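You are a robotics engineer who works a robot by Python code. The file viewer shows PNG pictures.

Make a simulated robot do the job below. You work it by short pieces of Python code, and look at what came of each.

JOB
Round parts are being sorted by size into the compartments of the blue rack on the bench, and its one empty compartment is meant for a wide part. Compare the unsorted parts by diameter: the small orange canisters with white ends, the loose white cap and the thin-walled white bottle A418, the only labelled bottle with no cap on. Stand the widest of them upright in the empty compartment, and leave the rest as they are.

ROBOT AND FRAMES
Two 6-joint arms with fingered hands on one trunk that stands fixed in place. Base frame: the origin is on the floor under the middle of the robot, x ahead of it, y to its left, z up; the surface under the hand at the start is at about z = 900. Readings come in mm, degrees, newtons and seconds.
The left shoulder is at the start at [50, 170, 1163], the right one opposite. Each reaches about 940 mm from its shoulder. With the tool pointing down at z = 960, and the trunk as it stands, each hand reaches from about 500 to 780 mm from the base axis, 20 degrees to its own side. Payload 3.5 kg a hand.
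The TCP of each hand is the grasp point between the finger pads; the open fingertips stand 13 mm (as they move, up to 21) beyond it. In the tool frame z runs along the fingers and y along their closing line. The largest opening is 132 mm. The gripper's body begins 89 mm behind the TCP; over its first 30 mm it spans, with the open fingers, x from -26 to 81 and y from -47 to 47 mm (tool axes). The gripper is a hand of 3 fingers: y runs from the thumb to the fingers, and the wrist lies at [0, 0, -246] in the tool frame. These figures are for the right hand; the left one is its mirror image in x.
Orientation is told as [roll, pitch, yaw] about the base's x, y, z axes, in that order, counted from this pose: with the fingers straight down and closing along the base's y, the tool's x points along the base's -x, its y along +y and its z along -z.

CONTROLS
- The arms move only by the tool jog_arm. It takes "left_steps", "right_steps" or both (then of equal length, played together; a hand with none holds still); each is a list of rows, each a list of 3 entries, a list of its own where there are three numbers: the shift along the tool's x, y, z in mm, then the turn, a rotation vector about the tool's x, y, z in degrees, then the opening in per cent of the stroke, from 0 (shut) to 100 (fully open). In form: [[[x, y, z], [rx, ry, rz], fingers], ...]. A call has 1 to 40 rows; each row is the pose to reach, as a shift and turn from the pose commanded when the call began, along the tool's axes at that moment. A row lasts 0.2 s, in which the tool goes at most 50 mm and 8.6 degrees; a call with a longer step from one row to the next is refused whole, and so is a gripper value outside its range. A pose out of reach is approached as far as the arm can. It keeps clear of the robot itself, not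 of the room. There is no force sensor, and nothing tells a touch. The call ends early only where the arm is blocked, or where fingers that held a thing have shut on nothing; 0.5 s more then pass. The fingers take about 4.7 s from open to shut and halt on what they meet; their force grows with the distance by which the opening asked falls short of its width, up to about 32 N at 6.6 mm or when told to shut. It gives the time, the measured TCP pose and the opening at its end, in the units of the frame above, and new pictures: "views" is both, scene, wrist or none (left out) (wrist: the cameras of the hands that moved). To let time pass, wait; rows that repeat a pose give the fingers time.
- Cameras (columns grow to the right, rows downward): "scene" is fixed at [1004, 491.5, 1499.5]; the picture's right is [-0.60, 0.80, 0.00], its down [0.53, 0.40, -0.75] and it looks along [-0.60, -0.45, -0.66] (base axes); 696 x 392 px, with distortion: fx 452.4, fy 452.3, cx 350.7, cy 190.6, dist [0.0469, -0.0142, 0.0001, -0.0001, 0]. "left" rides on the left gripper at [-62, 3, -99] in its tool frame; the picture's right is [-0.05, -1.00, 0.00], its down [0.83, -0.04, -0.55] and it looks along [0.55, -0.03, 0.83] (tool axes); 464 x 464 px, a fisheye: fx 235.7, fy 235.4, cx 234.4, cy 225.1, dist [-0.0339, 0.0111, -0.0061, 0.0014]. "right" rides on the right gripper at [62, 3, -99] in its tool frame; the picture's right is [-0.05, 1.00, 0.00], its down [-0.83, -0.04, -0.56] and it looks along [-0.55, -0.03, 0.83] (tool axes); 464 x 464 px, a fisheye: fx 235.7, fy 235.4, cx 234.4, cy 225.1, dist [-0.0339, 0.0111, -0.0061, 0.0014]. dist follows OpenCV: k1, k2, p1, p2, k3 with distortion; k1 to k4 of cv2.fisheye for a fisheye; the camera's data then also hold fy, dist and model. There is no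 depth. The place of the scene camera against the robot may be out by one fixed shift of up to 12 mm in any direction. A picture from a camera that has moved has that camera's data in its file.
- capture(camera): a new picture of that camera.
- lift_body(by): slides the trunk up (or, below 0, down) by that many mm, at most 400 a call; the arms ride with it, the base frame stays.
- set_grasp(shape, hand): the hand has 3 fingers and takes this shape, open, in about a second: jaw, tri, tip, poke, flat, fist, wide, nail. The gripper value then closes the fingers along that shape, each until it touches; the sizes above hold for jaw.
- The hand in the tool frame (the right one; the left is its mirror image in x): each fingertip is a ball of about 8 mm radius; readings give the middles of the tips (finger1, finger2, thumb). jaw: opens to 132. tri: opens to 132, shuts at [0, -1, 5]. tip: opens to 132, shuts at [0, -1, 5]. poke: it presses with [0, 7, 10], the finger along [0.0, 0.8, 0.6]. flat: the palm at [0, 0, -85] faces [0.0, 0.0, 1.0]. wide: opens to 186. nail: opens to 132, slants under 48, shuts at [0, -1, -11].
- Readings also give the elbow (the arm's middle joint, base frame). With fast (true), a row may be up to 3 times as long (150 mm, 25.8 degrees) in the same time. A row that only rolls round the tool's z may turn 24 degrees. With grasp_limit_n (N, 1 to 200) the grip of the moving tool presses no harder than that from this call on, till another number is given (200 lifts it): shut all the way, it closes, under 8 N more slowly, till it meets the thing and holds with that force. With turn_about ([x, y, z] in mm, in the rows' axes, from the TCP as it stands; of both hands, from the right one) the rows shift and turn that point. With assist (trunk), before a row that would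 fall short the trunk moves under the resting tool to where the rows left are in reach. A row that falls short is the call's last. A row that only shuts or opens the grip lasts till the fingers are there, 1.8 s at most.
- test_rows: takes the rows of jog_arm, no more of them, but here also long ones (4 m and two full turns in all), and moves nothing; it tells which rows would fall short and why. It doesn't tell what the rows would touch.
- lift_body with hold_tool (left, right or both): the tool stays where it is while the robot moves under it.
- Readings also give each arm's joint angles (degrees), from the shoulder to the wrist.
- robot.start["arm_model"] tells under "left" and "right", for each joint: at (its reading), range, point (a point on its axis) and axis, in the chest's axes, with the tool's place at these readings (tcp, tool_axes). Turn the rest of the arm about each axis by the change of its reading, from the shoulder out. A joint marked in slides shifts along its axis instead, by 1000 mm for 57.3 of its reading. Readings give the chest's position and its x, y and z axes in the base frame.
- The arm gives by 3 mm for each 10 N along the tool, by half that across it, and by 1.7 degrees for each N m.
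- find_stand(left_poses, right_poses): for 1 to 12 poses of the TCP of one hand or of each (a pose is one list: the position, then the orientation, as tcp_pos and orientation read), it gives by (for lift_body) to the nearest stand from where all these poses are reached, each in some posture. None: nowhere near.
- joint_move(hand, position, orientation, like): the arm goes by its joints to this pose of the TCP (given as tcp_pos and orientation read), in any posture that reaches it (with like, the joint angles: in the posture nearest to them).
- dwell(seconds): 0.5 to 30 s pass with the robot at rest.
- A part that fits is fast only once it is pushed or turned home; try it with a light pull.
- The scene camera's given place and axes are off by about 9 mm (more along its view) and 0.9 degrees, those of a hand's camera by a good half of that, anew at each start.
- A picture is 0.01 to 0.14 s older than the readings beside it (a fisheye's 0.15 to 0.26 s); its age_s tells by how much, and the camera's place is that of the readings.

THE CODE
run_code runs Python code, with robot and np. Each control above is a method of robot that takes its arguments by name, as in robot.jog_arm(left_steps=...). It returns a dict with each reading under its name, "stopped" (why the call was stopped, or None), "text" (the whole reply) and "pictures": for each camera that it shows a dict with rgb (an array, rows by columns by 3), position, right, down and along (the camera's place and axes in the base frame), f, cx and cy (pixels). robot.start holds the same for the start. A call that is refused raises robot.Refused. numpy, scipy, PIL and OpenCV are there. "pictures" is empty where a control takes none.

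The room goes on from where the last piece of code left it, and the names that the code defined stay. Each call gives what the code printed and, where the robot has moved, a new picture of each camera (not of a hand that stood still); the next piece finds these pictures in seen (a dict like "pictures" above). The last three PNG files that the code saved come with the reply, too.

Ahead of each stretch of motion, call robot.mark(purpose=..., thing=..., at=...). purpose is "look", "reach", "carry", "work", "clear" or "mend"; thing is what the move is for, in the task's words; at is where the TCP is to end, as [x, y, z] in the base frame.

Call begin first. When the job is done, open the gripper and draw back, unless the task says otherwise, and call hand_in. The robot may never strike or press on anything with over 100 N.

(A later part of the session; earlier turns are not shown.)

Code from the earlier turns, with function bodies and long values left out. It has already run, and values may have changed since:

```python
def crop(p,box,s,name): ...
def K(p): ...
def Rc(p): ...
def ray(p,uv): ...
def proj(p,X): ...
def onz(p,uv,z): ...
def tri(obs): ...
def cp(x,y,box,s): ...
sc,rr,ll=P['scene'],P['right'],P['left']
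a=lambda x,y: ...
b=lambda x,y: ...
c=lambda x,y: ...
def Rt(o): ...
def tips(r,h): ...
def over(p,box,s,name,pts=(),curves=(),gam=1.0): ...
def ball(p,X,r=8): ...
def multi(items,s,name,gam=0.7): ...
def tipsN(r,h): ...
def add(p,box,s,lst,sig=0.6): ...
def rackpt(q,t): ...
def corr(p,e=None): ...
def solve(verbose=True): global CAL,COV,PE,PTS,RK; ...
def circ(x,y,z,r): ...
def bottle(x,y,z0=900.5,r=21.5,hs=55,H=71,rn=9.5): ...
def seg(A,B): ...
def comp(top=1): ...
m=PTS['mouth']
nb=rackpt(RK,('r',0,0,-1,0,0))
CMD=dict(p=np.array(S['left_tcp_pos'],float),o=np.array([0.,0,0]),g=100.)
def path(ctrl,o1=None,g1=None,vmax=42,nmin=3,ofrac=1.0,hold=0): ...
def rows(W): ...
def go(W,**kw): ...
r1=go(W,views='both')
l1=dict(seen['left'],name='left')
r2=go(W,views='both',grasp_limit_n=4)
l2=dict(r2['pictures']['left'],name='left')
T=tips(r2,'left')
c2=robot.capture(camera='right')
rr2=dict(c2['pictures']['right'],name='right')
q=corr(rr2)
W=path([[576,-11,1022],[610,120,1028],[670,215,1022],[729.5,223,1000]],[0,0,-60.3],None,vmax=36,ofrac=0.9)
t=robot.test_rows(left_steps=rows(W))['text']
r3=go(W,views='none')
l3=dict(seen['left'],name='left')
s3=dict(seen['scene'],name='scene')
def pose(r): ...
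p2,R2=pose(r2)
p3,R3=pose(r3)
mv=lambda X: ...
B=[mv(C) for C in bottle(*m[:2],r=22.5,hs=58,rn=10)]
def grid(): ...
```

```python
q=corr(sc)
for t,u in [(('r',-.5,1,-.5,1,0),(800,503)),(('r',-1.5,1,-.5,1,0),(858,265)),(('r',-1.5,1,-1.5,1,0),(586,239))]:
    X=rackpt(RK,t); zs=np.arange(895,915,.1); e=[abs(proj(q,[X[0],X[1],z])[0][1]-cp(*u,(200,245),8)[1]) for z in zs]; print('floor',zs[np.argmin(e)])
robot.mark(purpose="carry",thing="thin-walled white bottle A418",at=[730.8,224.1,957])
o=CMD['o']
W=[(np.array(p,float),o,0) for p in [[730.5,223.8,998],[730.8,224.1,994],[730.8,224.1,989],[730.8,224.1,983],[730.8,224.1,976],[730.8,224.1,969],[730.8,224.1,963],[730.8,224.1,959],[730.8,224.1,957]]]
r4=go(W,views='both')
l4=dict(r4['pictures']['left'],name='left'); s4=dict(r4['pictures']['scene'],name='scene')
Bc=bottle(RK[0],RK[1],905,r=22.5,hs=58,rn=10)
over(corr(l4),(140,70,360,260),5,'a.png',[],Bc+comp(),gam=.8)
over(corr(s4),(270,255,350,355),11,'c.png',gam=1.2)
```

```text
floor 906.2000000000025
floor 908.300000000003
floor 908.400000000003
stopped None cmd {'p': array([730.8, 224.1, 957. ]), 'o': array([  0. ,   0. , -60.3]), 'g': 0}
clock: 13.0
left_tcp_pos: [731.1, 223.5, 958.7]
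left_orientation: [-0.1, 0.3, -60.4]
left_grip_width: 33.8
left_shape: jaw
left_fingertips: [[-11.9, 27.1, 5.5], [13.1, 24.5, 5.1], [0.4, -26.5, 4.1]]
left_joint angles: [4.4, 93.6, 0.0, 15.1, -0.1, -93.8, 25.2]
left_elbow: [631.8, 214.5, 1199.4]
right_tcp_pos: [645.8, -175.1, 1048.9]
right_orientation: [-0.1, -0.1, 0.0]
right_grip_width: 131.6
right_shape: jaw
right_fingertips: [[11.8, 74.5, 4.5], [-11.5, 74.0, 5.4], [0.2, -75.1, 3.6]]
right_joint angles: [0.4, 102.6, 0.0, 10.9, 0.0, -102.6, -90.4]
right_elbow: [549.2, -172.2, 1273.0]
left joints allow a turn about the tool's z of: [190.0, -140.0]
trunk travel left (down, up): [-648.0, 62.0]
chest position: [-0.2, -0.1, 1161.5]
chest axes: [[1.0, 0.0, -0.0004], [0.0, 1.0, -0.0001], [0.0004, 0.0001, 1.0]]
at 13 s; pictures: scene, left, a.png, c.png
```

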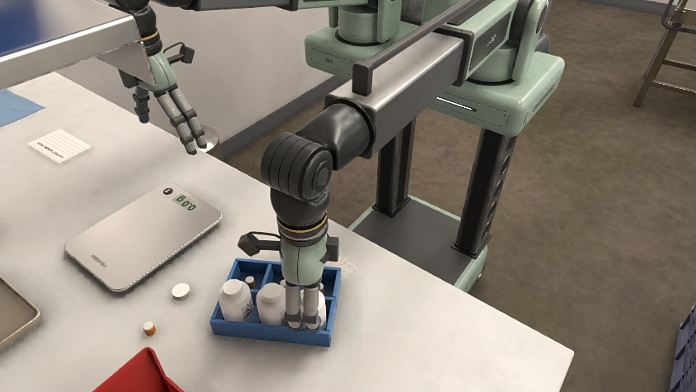

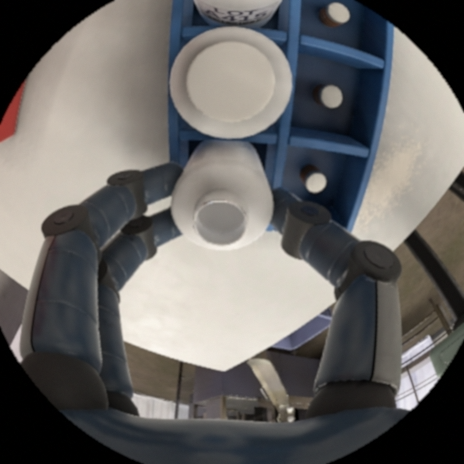

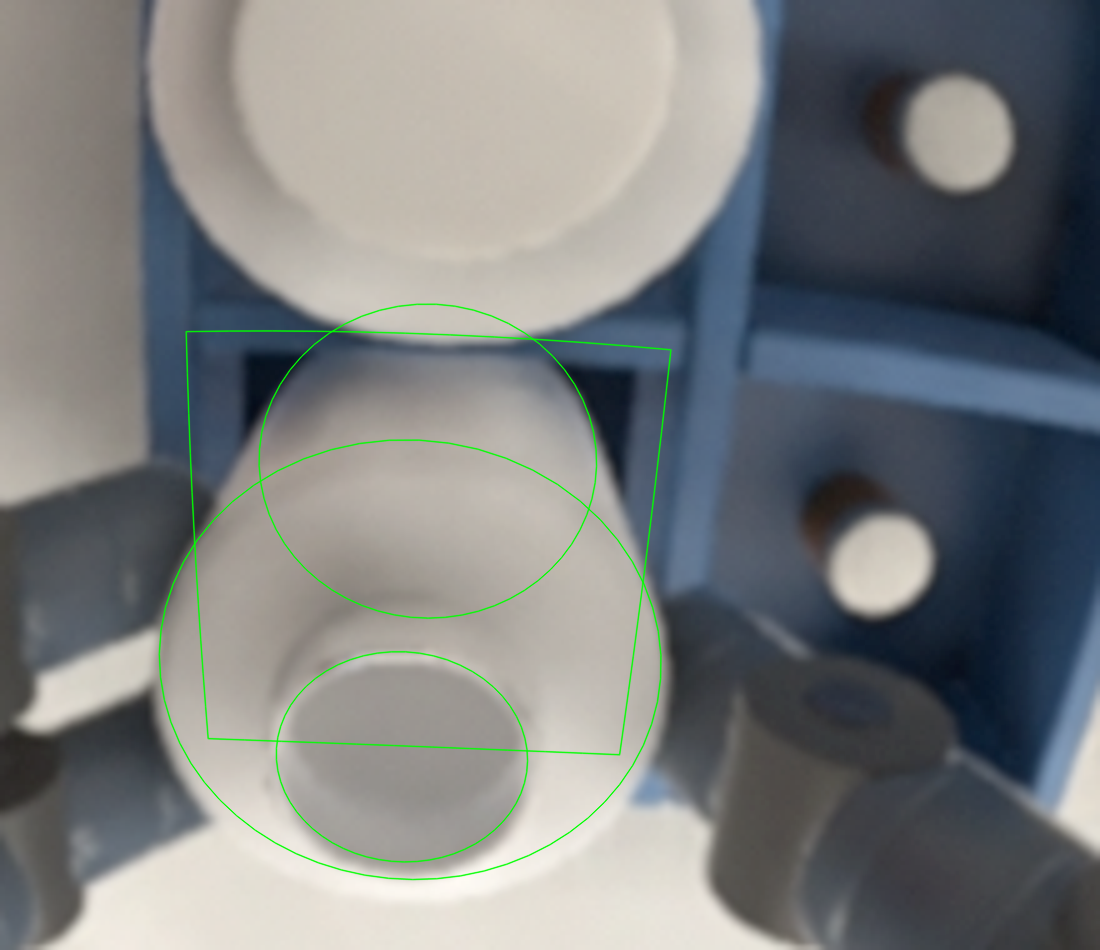

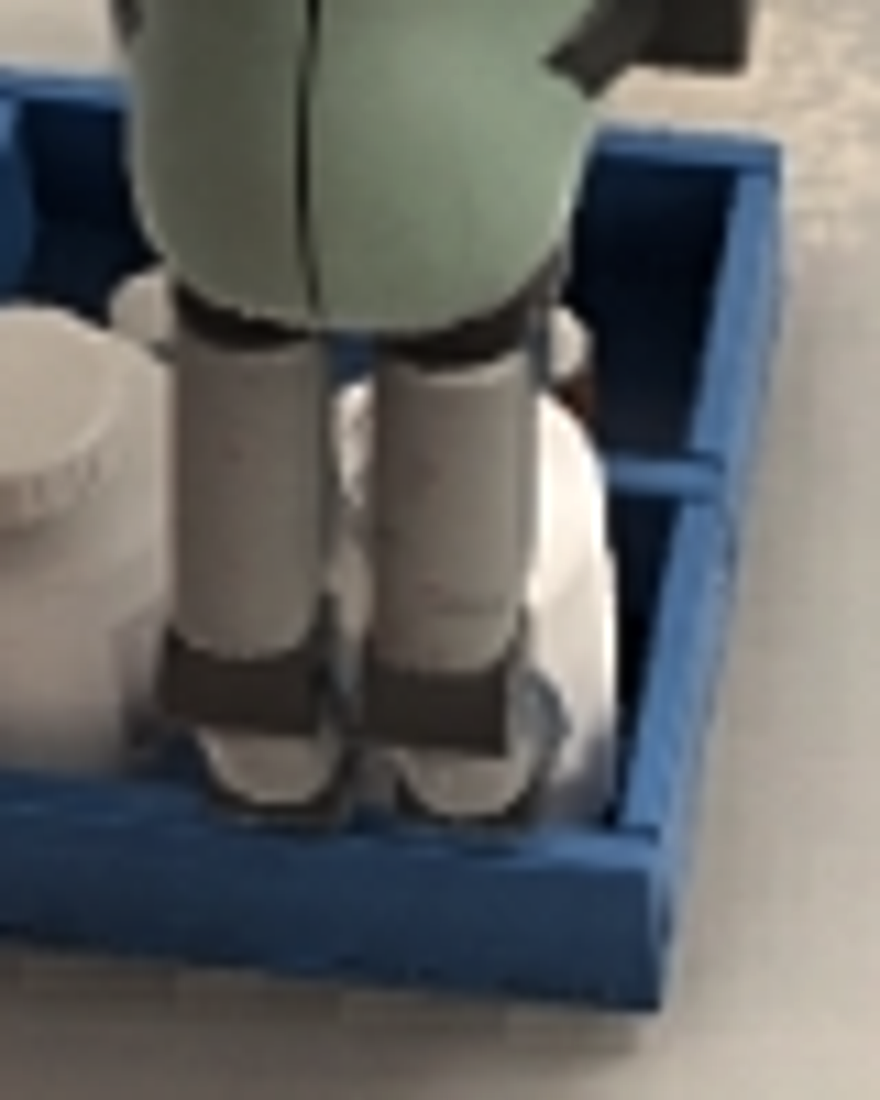

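```python
robot.mark(purpose="clear",thing="thin-walled white bottle A418",at=[665,275,1070])
p0=CMD['p'].copy(); CMD['g']=48.
W=[(p0,CMD['o'],48.)]+path([[730.8,224.1,1010],[730.8,224.1,1050],[665,275,1070]],None,60,vmax=36)
r5=go(W,views='both')
s5=dict(r5['pictures']['scene'],name='scene')
multi([(sc,(130,240,350,360)),(s5,(130,240,350,360))],4,'a.png',1.0)
over(corr(s5),(200,245,350,355),8,'b.png',curves=bottle(RK[0],RK[1],905.5,r=22.5,hs=58,rn=10)[1:],gam=1.3)
```

```text
stopped None cmd {'p': array([ 665.,  275., 1070.]), 'o': array([  0. ,   0. , -60.3]), 'g': np.float64(60.0)}
clock: 16.2
left_tcp_pos: [664.7, 273.6, 1071.0]
left_orientation: [0.0, 0.0, -60.3]
left_grip_width: 79.0
left_shape: jaw
left_fingertips: [[-11.4, 46.9, 6.1], [11.3, 46.8, 5.2], [-0.4, -47.6, 5.4]]
left_joint angles: [9.5, 104.0, 0.0, 12.7, 0.0, -104.0, 20.2]
left_elbow: [568.6, 255.8, 1294.5]
right_tcp_pos: [645.8, -175.0, 1048.9]
right_orientation: [-0.1, -0.1, 0.0]
right_grip_width: 131.6
right_shape: jaw
right_fingertips: [[11.8, 74.5, 4.5], [-11.5, 74.0, 5.4], [0.2, -75.1, 3.6]]
right_joint angles: [0.4, 102.6, 0.0, 10.9, 0.0, -102.6, -90.4]
right_elbow: [549.2, -172.2, 1273.0]
left joints allow a turn about the tool's z of: [190.0, -150.0]
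trunk travel left (down, up): [-648.0, 62.0]
chest position: [-0.2, -0.1, 1161.5]
chest axes: [[1.0, 0.0, -0.0003], [0.0, 1.0, -0.0001], [0.0003, 0.0001, 1.0]]
at 16 s; pictures: scene, left, a.png, b.png
```

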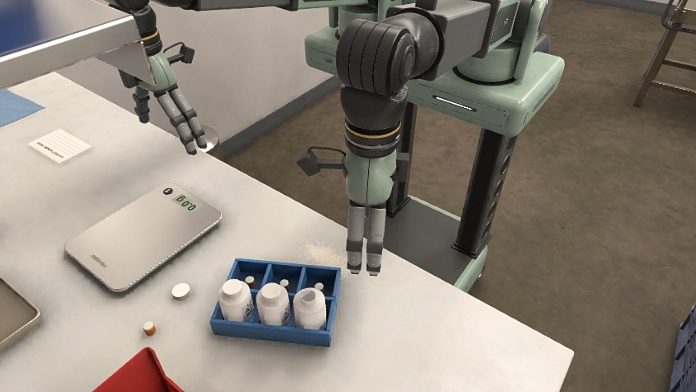

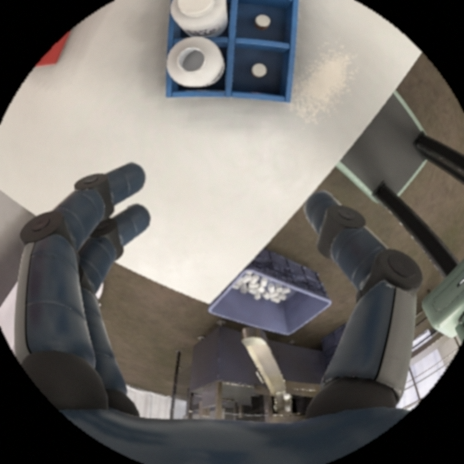

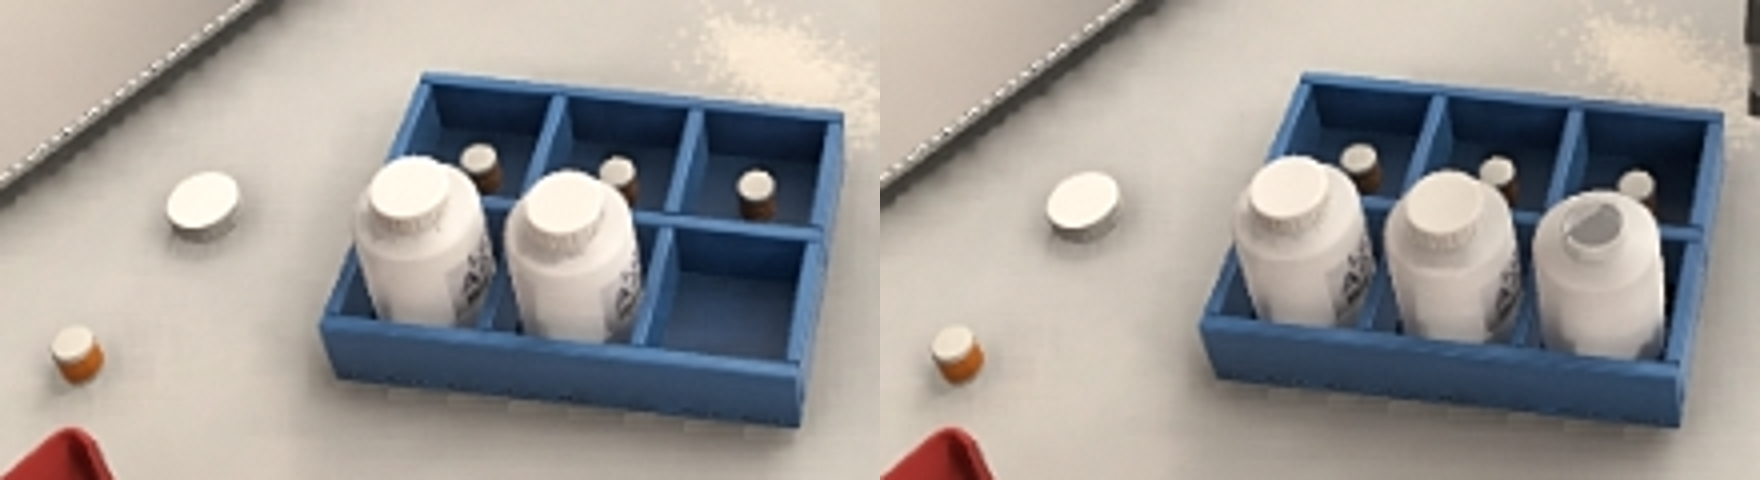

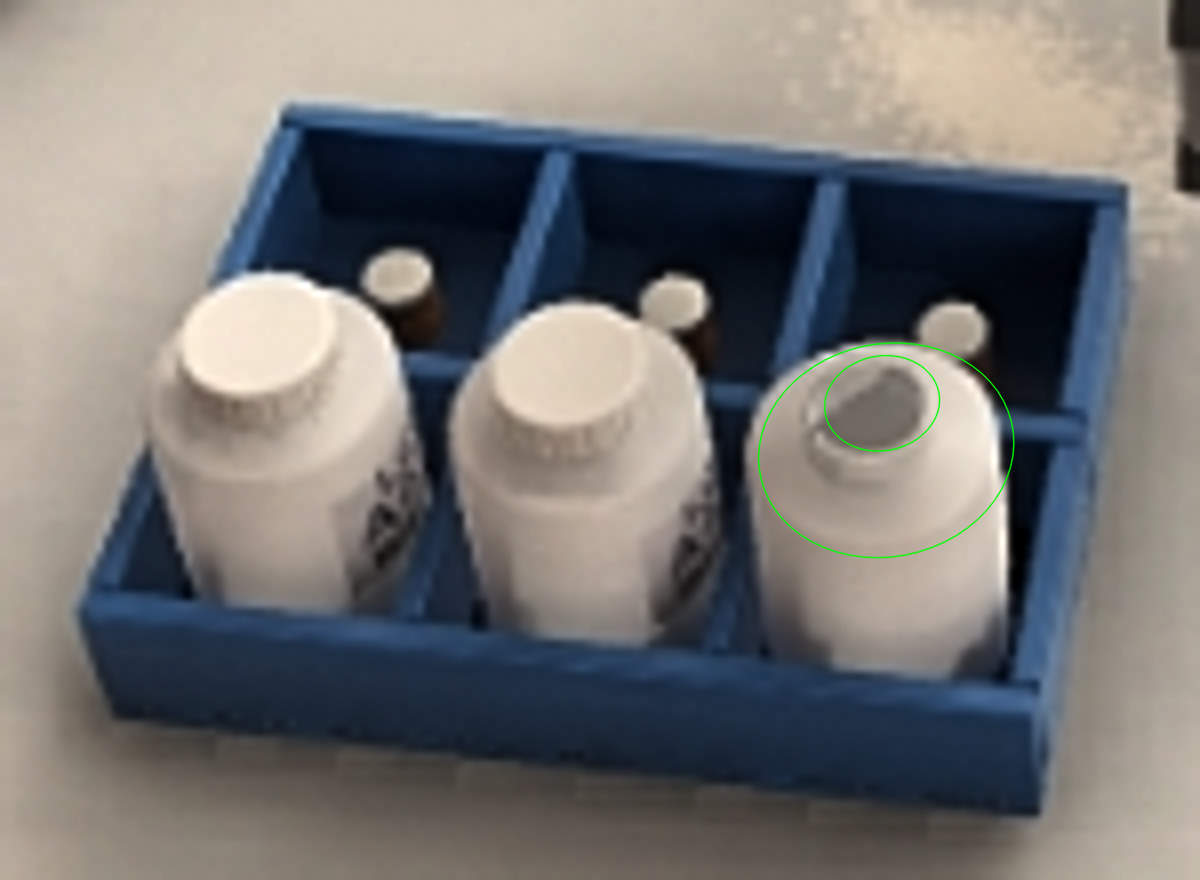

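Request:
hand_in()

```text
Handed in.
```

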